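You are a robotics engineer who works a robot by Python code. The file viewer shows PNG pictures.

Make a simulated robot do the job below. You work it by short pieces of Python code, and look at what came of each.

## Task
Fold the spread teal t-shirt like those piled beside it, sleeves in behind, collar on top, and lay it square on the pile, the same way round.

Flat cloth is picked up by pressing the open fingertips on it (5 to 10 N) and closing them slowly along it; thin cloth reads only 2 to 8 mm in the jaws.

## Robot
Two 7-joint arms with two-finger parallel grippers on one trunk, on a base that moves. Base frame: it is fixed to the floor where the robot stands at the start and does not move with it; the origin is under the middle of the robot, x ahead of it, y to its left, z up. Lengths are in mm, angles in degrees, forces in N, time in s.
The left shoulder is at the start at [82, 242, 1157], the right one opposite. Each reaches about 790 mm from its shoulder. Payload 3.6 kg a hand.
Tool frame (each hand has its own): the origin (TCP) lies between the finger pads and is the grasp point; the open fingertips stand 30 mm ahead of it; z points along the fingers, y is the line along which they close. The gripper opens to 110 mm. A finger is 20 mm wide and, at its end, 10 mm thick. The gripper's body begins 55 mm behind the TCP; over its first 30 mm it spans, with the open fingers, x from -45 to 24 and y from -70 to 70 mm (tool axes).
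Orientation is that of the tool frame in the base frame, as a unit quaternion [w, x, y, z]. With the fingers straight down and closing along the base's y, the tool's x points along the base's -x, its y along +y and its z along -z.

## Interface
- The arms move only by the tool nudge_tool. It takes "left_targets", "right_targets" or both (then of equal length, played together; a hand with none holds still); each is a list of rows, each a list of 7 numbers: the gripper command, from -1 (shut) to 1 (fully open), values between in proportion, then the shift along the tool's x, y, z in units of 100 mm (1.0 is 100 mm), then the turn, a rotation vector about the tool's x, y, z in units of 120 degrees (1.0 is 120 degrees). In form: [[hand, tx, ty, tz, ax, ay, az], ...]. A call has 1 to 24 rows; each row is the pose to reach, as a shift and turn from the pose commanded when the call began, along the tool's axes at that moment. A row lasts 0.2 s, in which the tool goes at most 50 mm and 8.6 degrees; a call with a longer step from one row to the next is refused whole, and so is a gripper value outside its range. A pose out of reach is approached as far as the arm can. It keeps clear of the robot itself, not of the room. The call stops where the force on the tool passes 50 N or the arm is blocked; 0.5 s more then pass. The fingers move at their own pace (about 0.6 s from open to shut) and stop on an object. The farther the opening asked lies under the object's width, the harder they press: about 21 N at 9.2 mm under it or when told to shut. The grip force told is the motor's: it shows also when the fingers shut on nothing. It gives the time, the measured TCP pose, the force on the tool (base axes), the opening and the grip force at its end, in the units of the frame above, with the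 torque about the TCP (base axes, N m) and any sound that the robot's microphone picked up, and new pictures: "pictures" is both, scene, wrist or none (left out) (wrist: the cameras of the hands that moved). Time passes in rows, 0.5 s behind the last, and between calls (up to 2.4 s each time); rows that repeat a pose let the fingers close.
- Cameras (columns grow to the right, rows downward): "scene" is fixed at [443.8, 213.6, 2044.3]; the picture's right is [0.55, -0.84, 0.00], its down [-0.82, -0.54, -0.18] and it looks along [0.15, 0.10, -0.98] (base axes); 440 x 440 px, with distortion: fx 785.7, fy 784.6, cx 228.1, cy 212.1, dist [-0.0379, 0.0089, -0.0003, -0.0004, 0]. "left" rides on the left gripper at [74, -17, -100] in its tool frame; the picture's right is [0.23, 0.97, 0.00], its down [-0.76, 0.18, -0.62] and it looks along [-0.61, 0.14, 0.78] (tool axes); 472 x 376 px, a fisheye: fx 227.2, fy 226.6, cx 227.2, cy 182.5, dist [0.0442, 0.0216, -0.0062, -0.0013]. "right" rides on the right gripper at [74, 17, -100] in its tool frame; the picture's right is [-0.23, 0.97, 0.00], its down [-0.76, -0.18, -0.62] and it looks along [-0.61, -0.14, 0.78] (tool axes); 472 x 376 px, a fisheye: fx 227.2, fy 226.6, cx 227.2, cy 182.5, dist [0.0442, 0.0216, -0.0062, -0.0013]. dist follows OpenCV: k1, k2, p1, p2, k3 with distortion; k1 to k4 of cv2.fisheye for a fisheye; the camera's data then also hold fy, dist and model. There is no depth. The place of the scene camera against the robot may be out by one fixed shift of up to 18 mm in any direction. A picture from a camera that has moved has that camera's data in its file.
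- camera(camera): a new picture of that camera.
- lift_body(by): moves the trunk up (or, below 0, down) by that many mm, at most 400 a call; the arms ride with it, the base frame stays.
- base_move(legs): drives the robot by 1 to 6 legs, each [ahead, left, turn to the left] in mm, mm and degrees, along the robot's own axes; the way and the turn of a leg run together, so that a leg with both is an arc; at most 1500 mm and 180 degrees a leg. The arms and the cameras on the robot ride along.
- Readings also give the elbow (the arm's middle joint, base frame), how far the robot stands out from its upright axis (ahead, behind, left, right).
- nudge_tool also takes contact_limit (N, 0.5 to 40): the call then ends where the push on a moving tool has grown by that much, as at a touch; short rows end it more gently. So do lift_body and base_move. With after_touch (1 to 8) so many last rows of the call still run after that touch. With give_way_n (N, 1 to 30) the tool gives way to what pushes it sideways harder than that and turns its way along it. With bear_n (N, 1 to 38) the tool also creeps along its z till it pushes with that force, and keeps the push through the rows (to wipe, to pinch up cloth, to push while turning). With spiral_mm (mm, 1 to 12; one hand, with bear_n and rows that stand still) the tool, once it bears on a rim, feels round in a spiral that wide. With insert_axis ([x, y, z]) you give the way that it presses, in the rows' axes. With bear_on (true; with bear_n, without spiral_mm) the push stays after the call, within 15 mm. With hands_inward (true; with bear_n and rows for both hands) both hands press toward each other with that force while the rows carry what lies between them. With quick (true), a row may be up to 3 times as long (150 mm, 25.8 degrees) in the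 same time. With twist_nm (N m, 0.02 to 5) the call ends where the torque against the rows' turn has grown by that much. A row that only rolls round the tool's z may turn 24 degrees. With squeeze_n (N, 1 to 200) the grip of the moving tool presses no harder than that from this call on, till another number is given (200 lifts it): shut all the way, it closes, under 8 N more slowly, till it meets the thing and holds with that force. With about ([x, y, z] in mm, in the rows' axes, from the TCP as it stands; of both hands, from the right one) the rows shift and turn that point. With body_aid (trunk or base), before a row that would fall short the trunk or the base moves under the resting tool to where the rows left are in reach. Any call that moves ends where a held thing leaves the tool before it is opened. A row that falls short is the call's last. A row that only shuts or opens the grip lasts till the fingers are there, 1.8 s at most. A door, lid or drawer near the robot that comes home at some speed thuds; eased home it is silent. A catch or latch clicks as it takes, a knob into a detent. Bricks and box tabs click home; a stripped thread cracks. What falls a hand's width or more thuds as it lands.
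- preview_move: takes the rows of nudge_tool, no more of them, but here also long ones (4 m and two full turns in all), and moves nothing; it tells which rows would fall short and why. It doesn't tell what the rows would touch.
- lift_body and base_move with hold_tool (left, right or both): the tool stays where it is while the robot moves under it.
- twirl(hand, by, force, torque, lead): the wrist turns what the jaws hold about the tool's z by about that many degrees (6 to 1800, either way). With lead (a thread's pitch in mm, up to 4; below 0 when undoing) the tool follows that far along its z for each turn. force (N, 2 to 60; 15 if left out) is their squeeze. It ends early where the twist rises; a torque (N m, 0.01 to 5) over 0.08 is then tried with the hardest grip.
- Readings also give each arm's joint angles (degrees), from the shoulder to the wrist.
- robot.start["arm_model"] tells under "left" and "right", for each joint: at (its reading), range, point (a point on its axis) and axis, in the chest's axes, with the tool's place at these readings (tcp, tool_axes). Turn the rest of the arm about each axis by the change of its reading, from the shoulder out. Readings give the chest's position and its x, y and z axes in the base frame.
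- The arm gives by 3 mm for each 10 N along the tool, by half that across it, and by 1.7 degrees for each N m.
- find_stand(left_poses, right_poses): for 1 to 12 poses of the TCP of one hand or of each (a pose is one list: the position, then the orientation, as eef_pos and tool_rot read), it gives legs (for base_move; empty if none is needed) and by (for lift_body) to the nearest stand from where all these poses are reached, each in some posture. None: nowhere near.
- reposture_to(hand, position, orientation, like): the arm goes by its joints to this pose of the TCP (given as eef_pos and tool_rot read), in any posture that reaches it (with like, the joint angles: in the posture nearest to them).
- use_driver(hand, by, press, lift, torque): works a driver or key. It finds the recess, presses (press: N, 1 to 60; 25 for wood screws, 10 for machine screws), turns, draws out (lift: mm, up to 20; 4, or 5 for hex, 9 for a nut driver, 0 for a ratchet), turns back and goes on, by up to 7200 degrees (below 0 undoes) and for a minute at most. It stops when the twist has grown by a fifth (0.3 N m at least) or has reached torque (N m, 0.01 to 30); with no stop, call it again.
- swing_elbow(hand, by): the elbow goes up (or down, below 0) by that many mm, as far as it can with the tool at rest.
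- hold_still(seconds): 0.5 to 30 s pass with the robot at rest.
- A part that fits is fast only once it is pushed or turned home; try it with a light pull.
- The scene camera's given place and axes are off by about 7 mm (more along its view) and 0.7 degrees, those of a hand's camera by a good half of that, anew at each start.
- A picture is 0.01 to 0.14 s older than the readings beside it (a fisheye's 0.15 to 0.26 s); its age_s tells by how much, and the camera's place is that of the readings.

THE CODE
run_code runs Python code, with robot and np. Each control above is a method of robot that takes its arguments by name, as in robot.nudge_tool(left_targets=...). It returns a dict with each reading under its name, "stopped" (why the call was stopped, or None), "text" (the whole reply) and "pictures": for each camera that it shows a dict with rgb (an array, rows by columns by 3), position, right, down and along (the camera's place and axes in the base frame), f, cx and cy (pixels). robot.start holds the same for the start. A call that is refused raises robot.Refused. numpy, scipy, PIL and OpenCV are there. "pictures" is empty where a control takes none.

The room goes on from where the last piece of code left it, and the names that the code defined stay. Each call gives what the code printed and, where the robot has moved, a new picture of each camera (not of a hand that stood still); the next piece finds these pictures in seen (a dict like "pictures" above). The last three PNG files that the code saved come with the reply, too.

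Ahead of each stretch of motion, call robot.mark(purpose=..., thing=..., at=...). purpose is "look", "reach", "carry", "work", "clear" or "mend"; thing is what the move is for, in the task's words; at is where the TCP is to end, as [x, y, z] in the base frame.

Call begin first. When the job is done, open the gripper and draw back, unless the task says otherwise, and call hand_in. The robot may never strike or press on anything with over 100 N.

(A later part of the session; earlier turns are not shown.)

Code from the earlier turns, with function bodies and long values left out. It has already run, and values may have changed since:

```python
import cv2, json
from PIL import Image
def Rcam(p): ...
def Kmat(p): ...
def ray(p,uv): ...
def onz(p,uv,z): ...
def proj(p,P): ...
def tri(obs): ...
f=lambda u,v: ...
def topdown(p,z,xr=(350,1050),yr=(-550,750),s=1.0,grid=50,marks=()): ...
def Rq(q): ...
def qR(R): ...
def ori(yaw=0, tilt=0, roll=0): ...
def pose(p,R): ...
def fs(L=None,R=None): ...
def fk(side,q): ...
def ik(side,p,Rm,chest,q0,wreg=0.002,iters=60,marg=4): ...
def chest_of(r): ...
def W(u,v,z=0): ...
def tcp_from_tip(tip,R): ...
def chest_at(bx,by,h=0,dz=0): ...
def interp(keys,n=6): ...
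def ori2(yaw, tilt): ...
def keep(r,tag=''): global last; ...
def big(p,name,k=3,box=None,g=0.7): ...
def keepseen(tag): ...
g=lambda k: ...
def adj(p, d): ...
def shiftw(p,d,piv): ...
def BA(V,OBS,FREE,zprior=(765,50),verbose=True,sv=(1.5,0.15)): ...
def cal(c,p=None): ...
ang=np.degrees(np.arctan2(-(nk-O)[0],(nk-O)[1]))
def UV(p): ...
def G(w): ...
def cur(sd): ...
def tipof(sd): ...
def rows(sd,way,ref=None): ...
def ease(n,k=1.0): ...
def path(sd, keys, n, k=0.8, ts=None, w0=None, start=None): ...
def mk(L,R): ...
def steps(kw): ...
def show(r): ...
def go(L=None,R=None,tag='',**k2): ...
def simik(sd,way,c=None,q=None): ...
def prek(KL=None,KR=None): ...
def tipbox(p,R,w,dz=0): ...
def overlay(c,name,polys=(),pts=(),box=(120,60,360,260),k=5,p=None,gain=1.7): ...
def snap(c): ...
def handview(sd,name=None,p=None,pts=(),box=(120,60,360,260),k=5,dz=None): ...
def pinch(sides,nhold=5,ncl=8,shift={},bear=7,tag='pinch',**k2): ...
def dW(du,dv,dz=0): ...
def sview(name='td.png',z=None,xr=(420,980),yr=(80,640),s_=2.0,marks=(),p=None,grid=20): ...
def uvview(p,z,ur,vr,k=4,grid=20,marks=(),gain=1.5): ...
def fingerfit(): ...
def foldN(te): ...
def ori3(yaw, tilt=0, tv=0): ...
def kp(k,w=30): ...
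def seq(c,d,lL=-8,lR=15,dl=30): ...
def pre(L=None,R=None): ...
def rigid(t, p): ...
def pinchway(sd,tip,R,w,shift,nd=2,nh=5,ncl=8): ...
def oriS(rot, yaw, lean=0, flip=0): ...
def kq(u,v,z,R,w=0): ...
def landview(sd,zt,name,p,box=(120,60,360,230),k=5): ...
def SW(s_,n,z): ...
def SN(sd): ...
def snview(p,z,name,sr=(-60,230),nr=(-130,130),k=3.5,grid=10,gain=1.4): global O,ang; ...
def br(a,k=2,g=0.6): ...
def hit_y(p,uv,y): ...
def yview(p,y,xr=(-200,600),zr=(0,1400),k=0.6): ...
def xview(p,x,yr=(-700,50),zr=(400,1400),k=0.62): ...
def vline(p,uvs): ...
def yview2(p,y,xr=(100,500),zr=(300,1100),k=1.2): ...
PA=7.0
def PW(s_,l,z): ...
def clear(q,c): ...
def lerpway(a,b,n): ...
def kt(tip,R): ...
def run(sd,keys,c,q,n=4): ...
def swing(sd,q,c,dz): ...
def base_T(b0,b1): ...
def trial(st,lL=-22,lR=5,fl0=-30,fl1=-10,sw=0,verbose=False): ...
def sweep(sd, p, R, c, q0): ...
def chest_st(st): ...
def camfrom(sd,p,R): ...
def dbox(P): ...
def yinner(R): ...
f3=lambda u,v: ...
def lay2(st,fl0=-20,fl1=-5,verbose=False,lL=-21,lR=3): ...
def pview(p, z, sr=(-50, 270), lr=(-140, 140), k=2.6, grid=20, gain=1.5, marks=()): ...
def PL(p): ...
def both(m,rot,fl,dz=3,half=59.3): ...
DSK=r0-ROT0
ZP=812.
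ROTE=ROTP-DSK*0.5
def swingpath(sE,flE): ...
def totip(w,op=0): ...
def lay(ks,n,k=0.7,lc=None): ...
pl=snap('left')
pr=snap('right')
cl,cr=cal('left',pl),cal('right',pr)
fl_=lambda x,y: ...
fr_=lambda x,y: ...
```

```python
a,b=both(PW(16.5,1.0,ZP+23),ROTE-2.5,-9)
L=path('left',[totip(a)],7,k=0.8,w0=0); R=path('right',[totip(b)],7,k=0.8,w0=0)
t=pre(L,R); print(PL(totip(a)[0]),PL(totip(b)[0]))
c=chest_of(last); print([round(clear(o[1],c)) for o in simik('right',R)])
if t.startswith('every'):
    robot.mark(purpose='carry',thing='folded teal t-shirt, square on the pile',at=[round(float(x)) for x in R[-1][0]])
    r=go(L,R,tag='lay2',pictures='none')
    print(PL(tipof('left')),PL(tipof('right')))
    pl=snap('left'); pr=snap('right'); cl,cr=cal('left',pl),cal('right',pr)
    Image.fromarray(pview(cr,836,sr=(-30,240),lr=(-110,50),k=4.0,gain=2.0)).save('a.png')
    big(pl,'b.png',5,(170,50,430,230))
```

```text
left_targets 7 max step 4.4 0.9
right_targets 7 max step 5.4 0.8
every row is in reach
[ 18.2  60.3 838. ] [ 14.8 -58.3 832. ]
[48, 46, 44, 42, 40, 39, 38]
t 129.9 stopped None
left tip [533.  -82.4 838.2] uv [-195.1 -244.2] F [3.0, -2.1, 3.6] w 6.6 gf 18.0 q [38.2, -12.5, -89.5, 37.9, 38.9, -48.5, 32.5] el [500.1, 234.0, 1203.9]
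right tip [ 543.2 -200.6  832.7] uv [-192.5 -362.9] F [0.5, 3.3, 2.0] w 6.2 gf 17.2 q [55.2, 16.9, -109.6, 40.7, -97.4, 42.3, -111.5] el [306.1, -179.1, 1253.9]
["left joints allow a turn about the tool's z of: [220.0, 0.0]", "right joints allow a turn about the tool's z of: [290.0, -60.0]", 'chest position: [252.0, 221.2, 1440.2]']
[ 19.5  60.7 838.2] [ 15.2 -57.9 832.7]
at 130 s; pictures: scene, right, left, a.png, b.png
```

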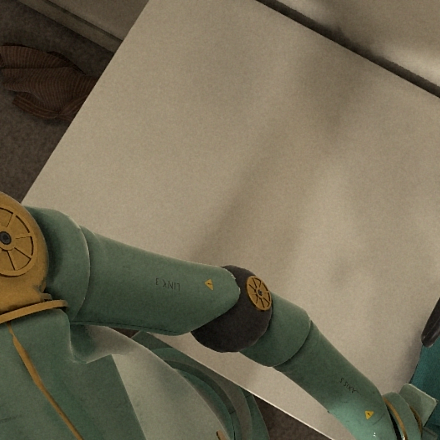

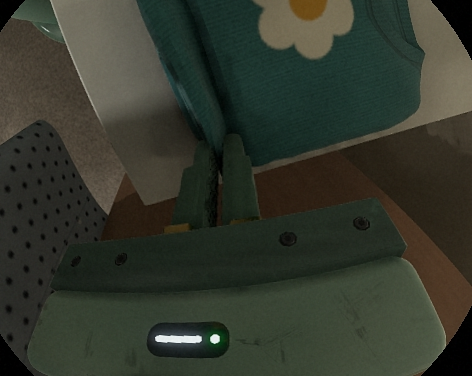

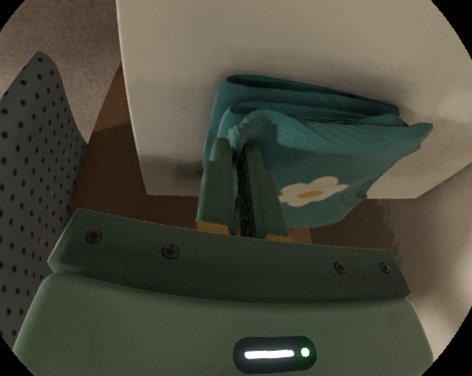

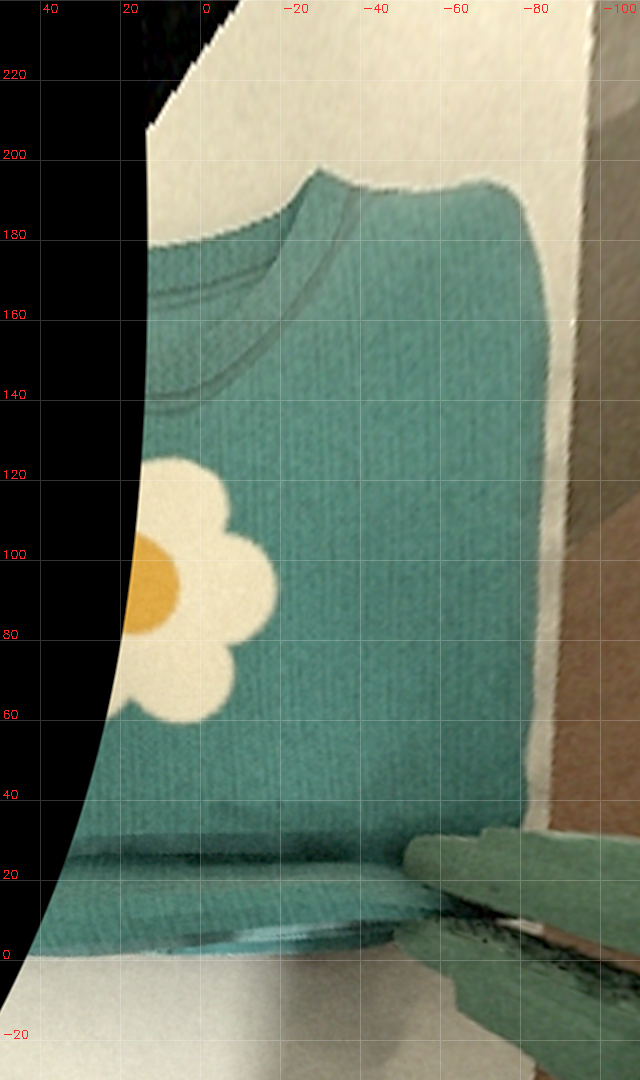

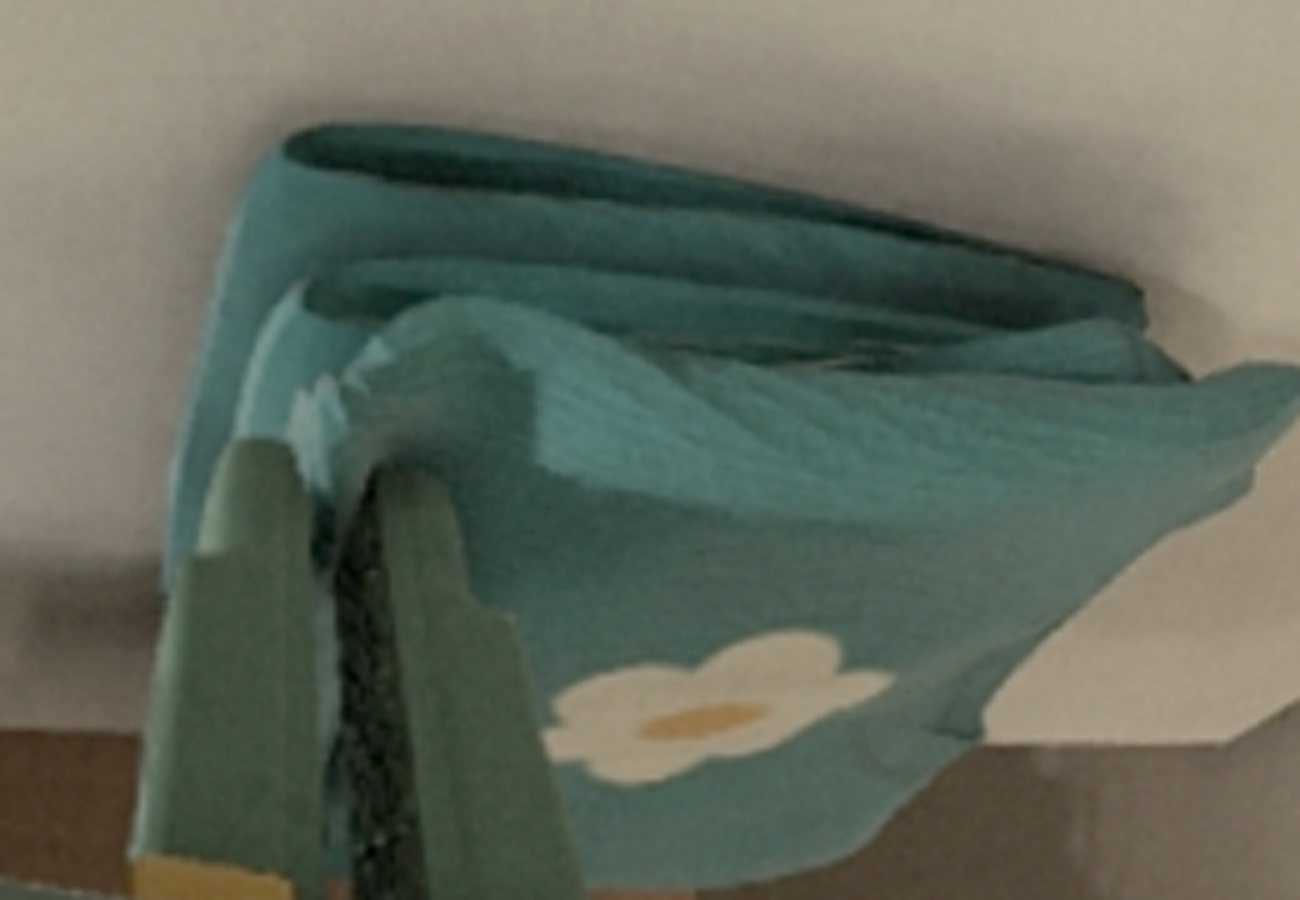

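```python
print('pile2corner',PL(onz(cl,[fl_(303,283)],812)[0]),'pile1corner',PL(onz(cl,[fl_(283,150)],797)[0]))
for n,a,b in [('flower',fl_(703,722),(308,6)),('neckR',fl_(985,737),(423.5,54))]:
    X,e=tri([(cl,a),(cr,b)]); print(n,PL(X),e)
a_=np.radians(PA); es=np.array([np.cos(a_),np.sin(a_),0]); el_=np.array([-np.sin(a_),np.cos(a_),0]); ez=np.array([0,0,1.])
def release(sd,Rend,endoff):
    p0,R0=cur(sd); t0=tipof(sd); W=[]
    for ds,dh,w in [(0,3.5,0),(0,3.5,15),(-5,4,26),(-12,5,26),(-18,8,26),(-21,15,26)]:
        W.append((p0+ds*es+dh*ez,R0,w))
    W2=path(sd,[(t0-18*es+45*ez+6*el_,R0,40),(t0+endoff[0]*es+endoff[1]*el_+endoff[2]*ez,Rend,100)],11,k=0.55,w0=26,start=(W[-1][0],R0))
    return W+W2
L=release('left',oriS(ROTE,-180,-10,-14),(45,105,150)); R=release('right',oriS(ROTE,-180,3,-14),(45,80,150))
t=pre(L,R); c=chest_of(last); oR=simik('right',R)
for a,b,o in zip(L,R,oR): print(PL(totip(a)[0]),PL(totip(b)[0]),round(a[2]),round(clear(o[1],c)))
```

```text
pile2corner [ 16.2  80.9 812. ] pile1corner [ 13.1  91.3 797. ]
flower [ 94.2  14.8 841.5] [3.7, 3.7]
neckR [215.9 -33.3 823.2] [1.9, 1.9]
left_targets 17 max step 22.0 1.8
right_targets 17 max step 20.4 0.8
every row is in reach
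[ 19.5  60.7 841.7] [ 15.2 -57.9 836.2] 0 37
[ 19.5  60.7 841.7] [ 15.2 -57.9 836.2] 15 37
[ 14.5  60.7 842.2] [ 10.2 -57.9 836.7] 26 33
[  7.5  60.7 843.2] [  3.2 -57.9 837.7] 26 29
[  1.5  60.7 846.2] [ -2.8 -57.9 840.7] 26 27
[ -1.5  60.7 853.2] [ -5.8 -57.9 847.7] 26 27
[ -0.8  62.1 863.3] [ -5.3 -56.5 857. ] 30 29
[  0.6  64.9 876.9] [ -4.  -54.1 869.6] 37 35
[  3.1  69.7 891.6] [ -1.7 -50.  883.8] 44 37
[  7.3  76.9 907.8] [  2.2 -44.1 899.6] 52 36
[ 13.3  86.8 924.7] [  8.2 -36.3 916.1] 60 31
[ 21.2  99.4 941. ] [ 16.1 -26.8 932.3] 68 28
[ 30.5 113.8 955.7] [ 25.5 -16.1 947.2] 77 27
[ 40.4 129.  967.9] [ 35.6  -4.8 960. ] 84 29
[ 50.  143.6 977.3] [ 45.3   5.9 970.2] 91 32
[ 58.3 156.2 984. ] [ 53.8  15.1 977.7] 96 36
[ 64.5 165.7 988.2] [ 60.2  22.1 982.7] 100 40
at 130 s; pictures: scene
```

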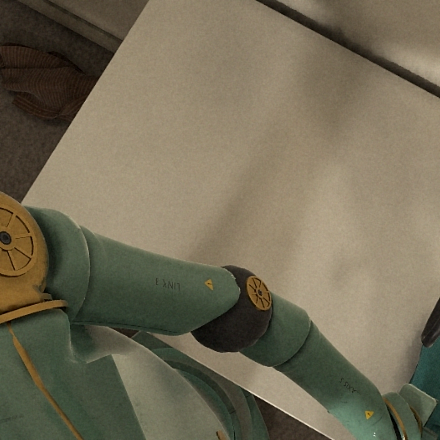

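```python
robot.mark(purpose='clear',thing='folded teal t-shirt on the pile',at=[round(float(x)) for x in R[-1][0]])
r=go(L,R,tag='rel',pictures='none')
print(PL(tipof('left')),PL(tipof('right')))
pl=snap('left'); pr=snap('right'); cl,cr=cal('left',pl),cal('right',pr)
big(pl,'a.png',2.5); big(pr,'b.png',2.5)
Image.fromarray(np.hstack([pview(cl,832),pview(cr,832,gain=2.0)])).save('c.png')
```

```text
t 138.7 stopped None
left tip [563.7  26.1 987.1] uv [-157.5 -137.9] F [0.2, 0.2, -0.3] w 99.8 gf 0.2 q [41.2, 12.7, -79.0, 96.7, 60.8, -109.1, 60.4] el [593.9, 335.8, 1207.0]
right tip [ 578.8 -117.2  982.5] uv [-151.6 -282. ] F [-0.6, -0.2, 0.1] w 100.2 gf 0.1 q [76.2, 25.9, -115.3, 84.7, -120.1, 51.8, -74.6] el [310.1, -239.0, 1355.0]
["left joints allow a turn about the tool's z of: [250.0, -140.0]", "right joints allow a turn about the tool's z of: [280.0, -110.0]", 'chest position: [251.8, 220.4, 1440.0]']
[ 63.2 164.7 987.1] [ 60.7  20.5 982.5]
at 139 s; pictures: scene, right, left, a.png, b.png, c.png
```

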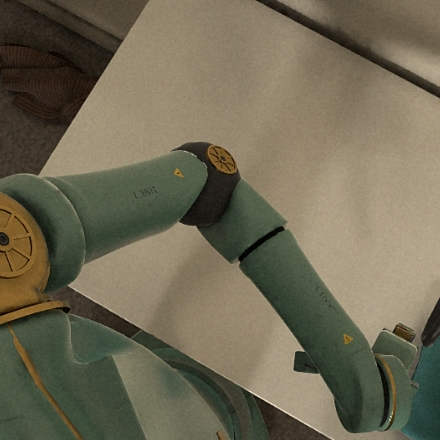

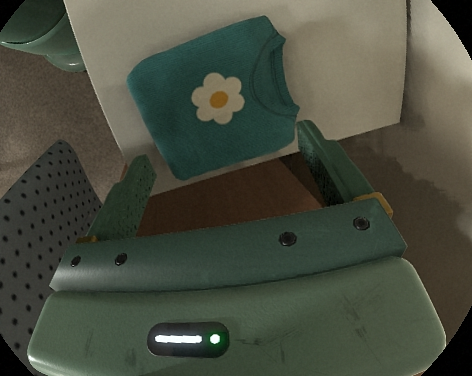

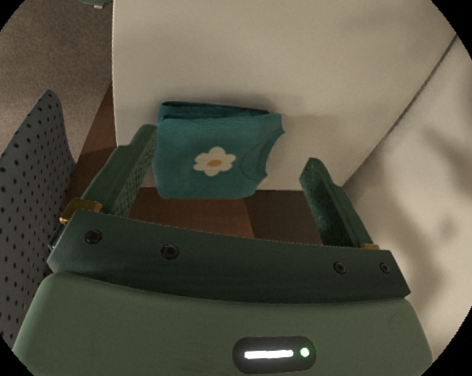

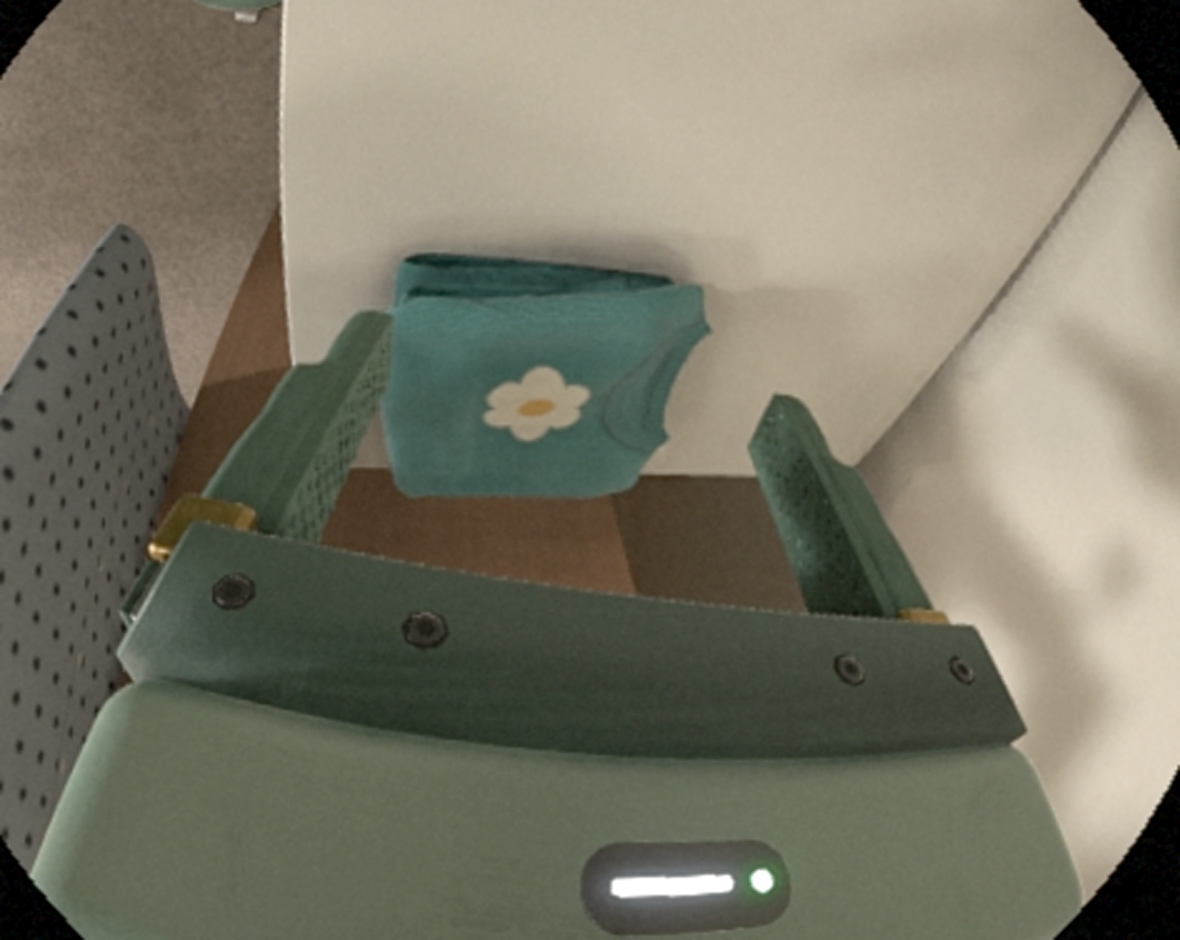

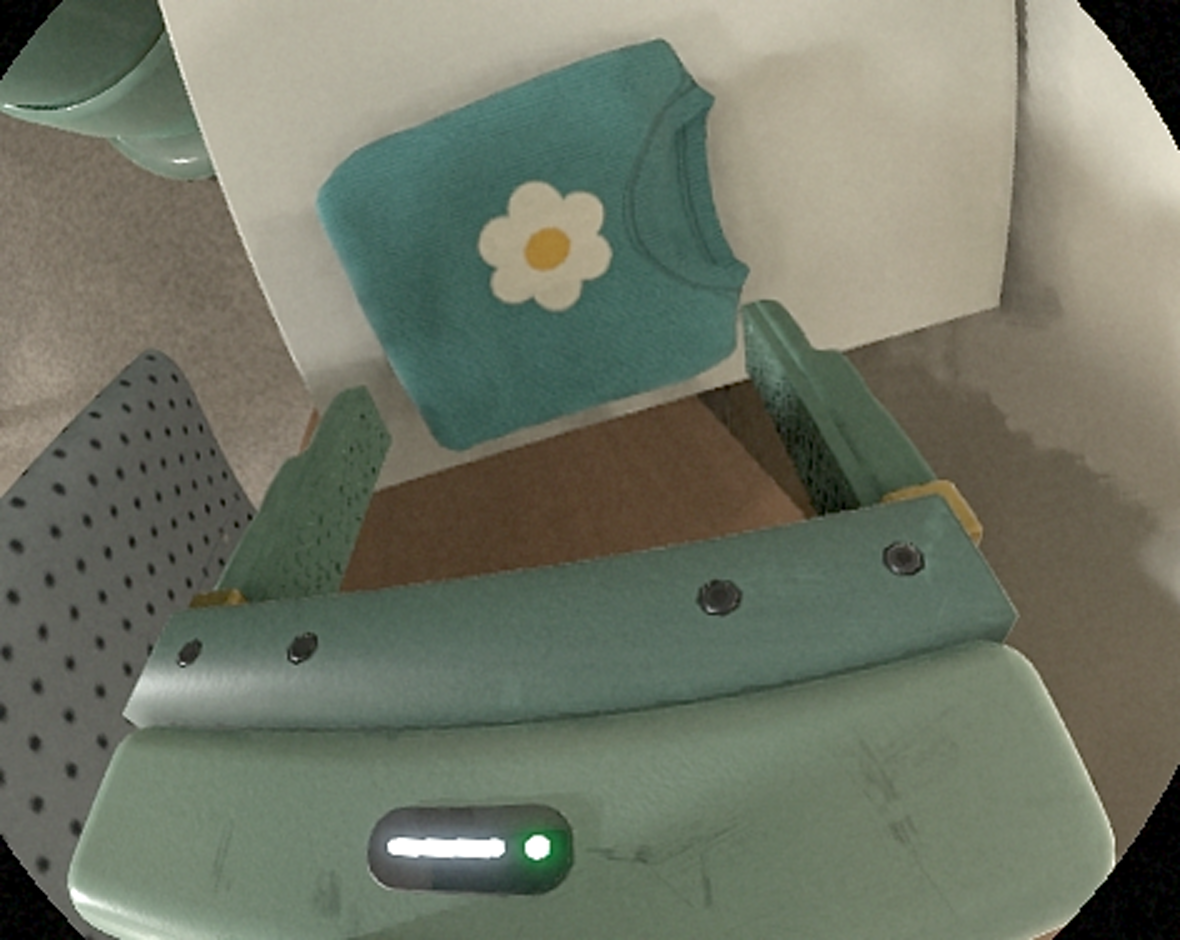

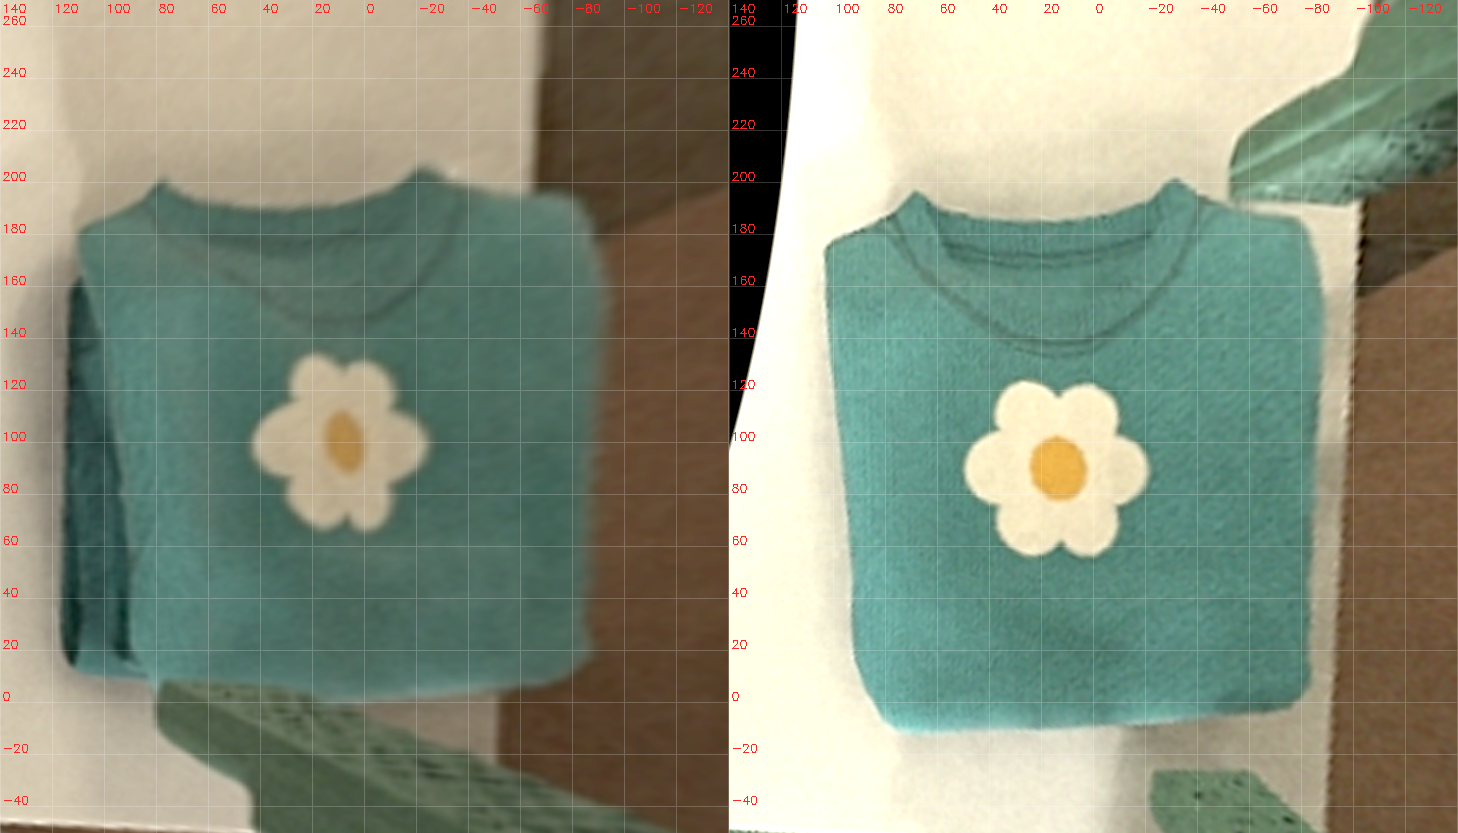

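```python
big(pl,'a.png',8,(140,85,300,210)); big(pr,'b.png',6,(110,0,320,195))
q=lambda x,y:(x/2.5-0.3,y/2.5-0.3)
F={}
for n,a,b in [('flower',q(537,407),q(547,248)),('neckL',q(711,329),q(714,100)),('neckR',q(668,438),q(749,270)),('shL',q(700,286),q(664,40)),('shR',q(630,488),q(734,353)),('rimR',q(405,495),q(452,450))]:
    X,e=tri([(cl,a),(cr,b)]); F[n]=PL(X); print(n,PL(X),e)
d=F['neckL']-F['neckR']; print('turn by neck points',np.degrees(np.arctan2(-d[0],d[1])))
d=F['shL']-F['shR']; print('turn by shoulders',np.degrees(np.arctan2(-d[0],d[1])))
print('pile1 corner',PL(onz(cl,[q(403,263)],797)[0]))
ps=snap('scene'); big(ps,'c.png',2)
```

```text
flower [ 93.   17.5 842.5] [4.5, 4.5]
neckL [209.   66.7 813.7] [3.4, 3.4]
neckR [212.1 -37.2 817.9] [3.2, 3.2]
shL [183.1 103.8 822.3] [3.1, 3.1]
shR [188.2 -81.1 832.9] [3.9, 3.9]
rimR [  9.8 -73.5 842. ] [5.0, 5.0]
turn by neck points 1.7310794101305247
turn by shoulders 1.5667946834483624
pile1 corner [ 12.9  90.1 797. ]
at 139 s; pictures: a.png, b.png, c.png
```

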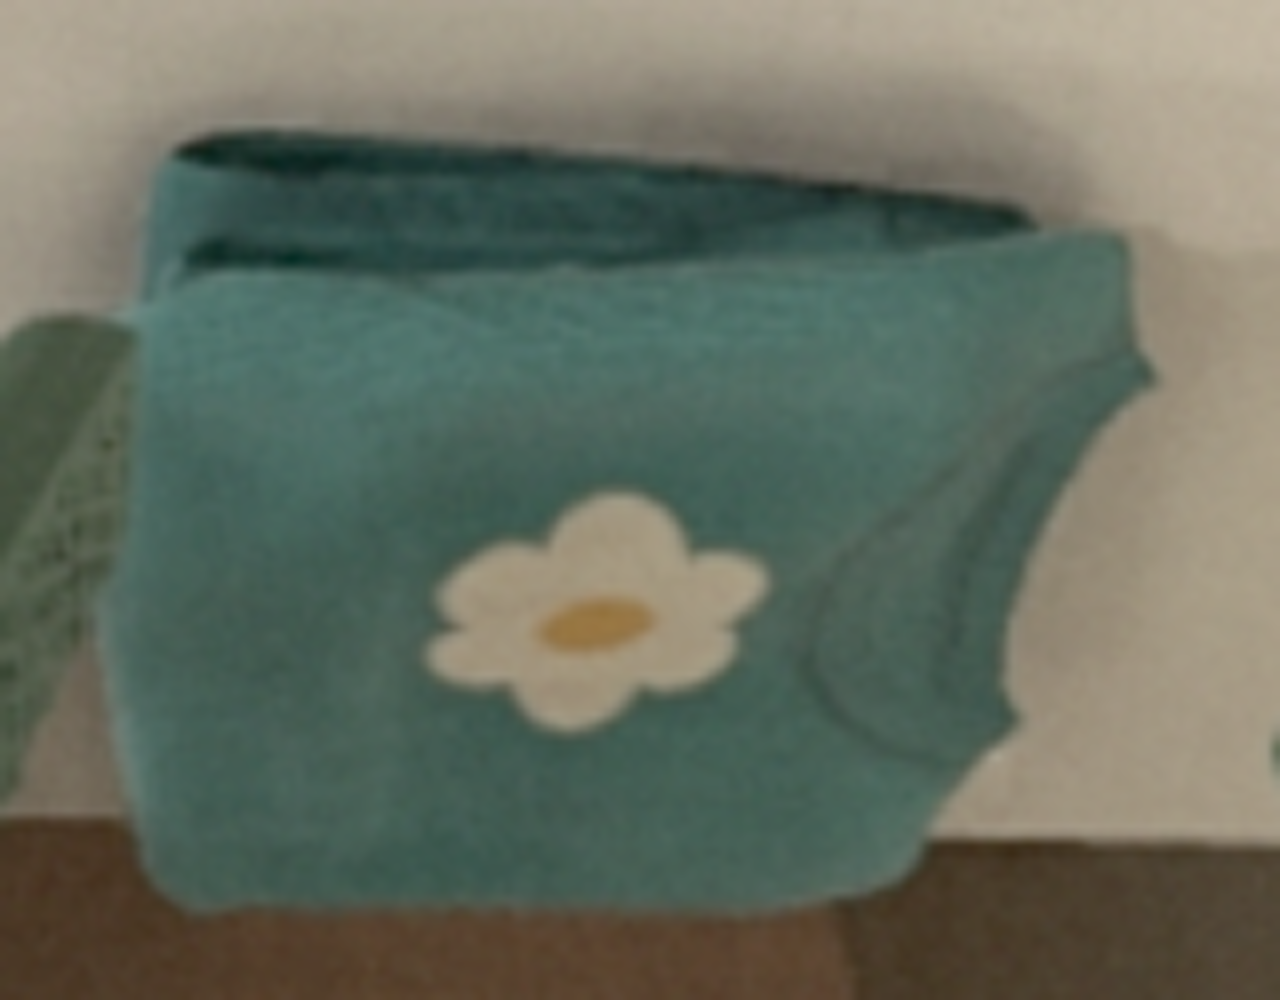

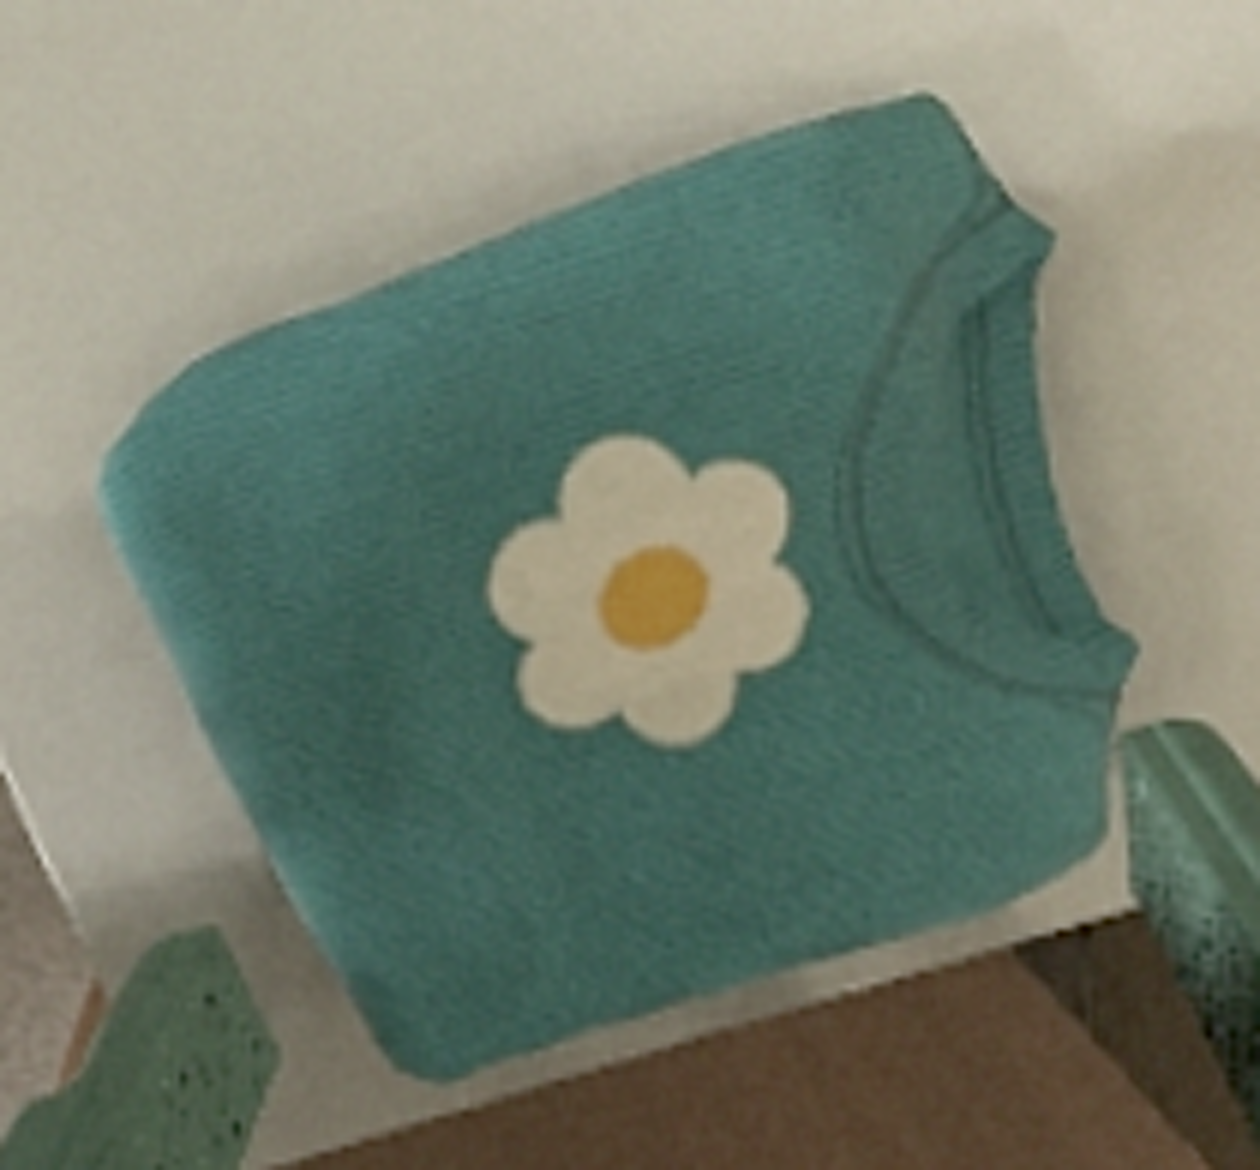

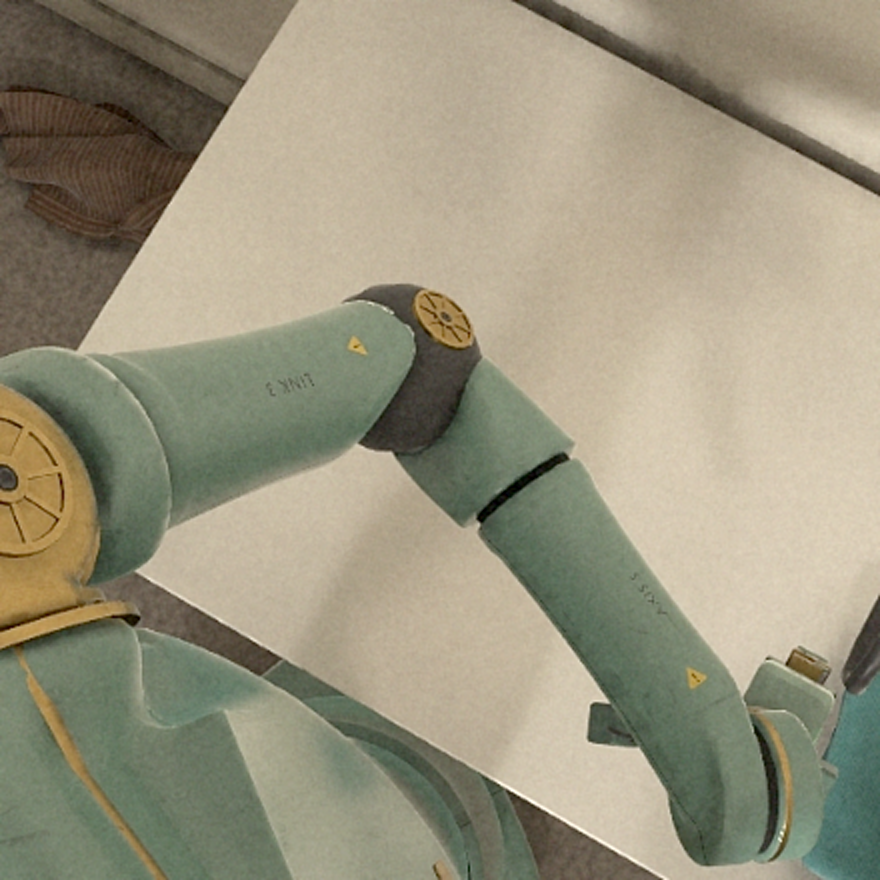

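```python
s0=robot.start['pictures']['scene']['rgb']
Image.fromarray(cv2.resize(np.hstack([s0,ps['rgb']]),None,fx=1.6,fy=1.6,interpolation=cv2.INTER_CUBIC)).save('a.png')
```

```text
at 139 s; pictures: a.png
```

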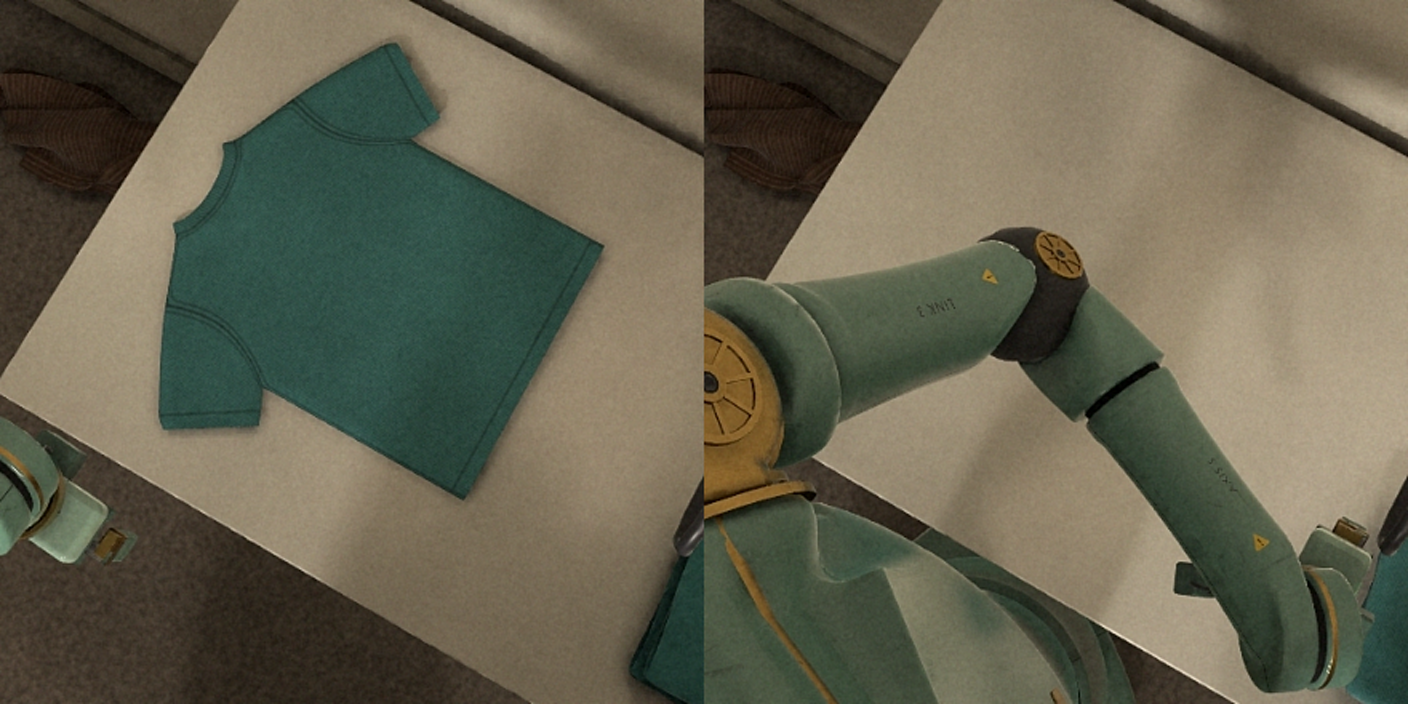

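Request:
hand_in()

```text
Handed in.
```

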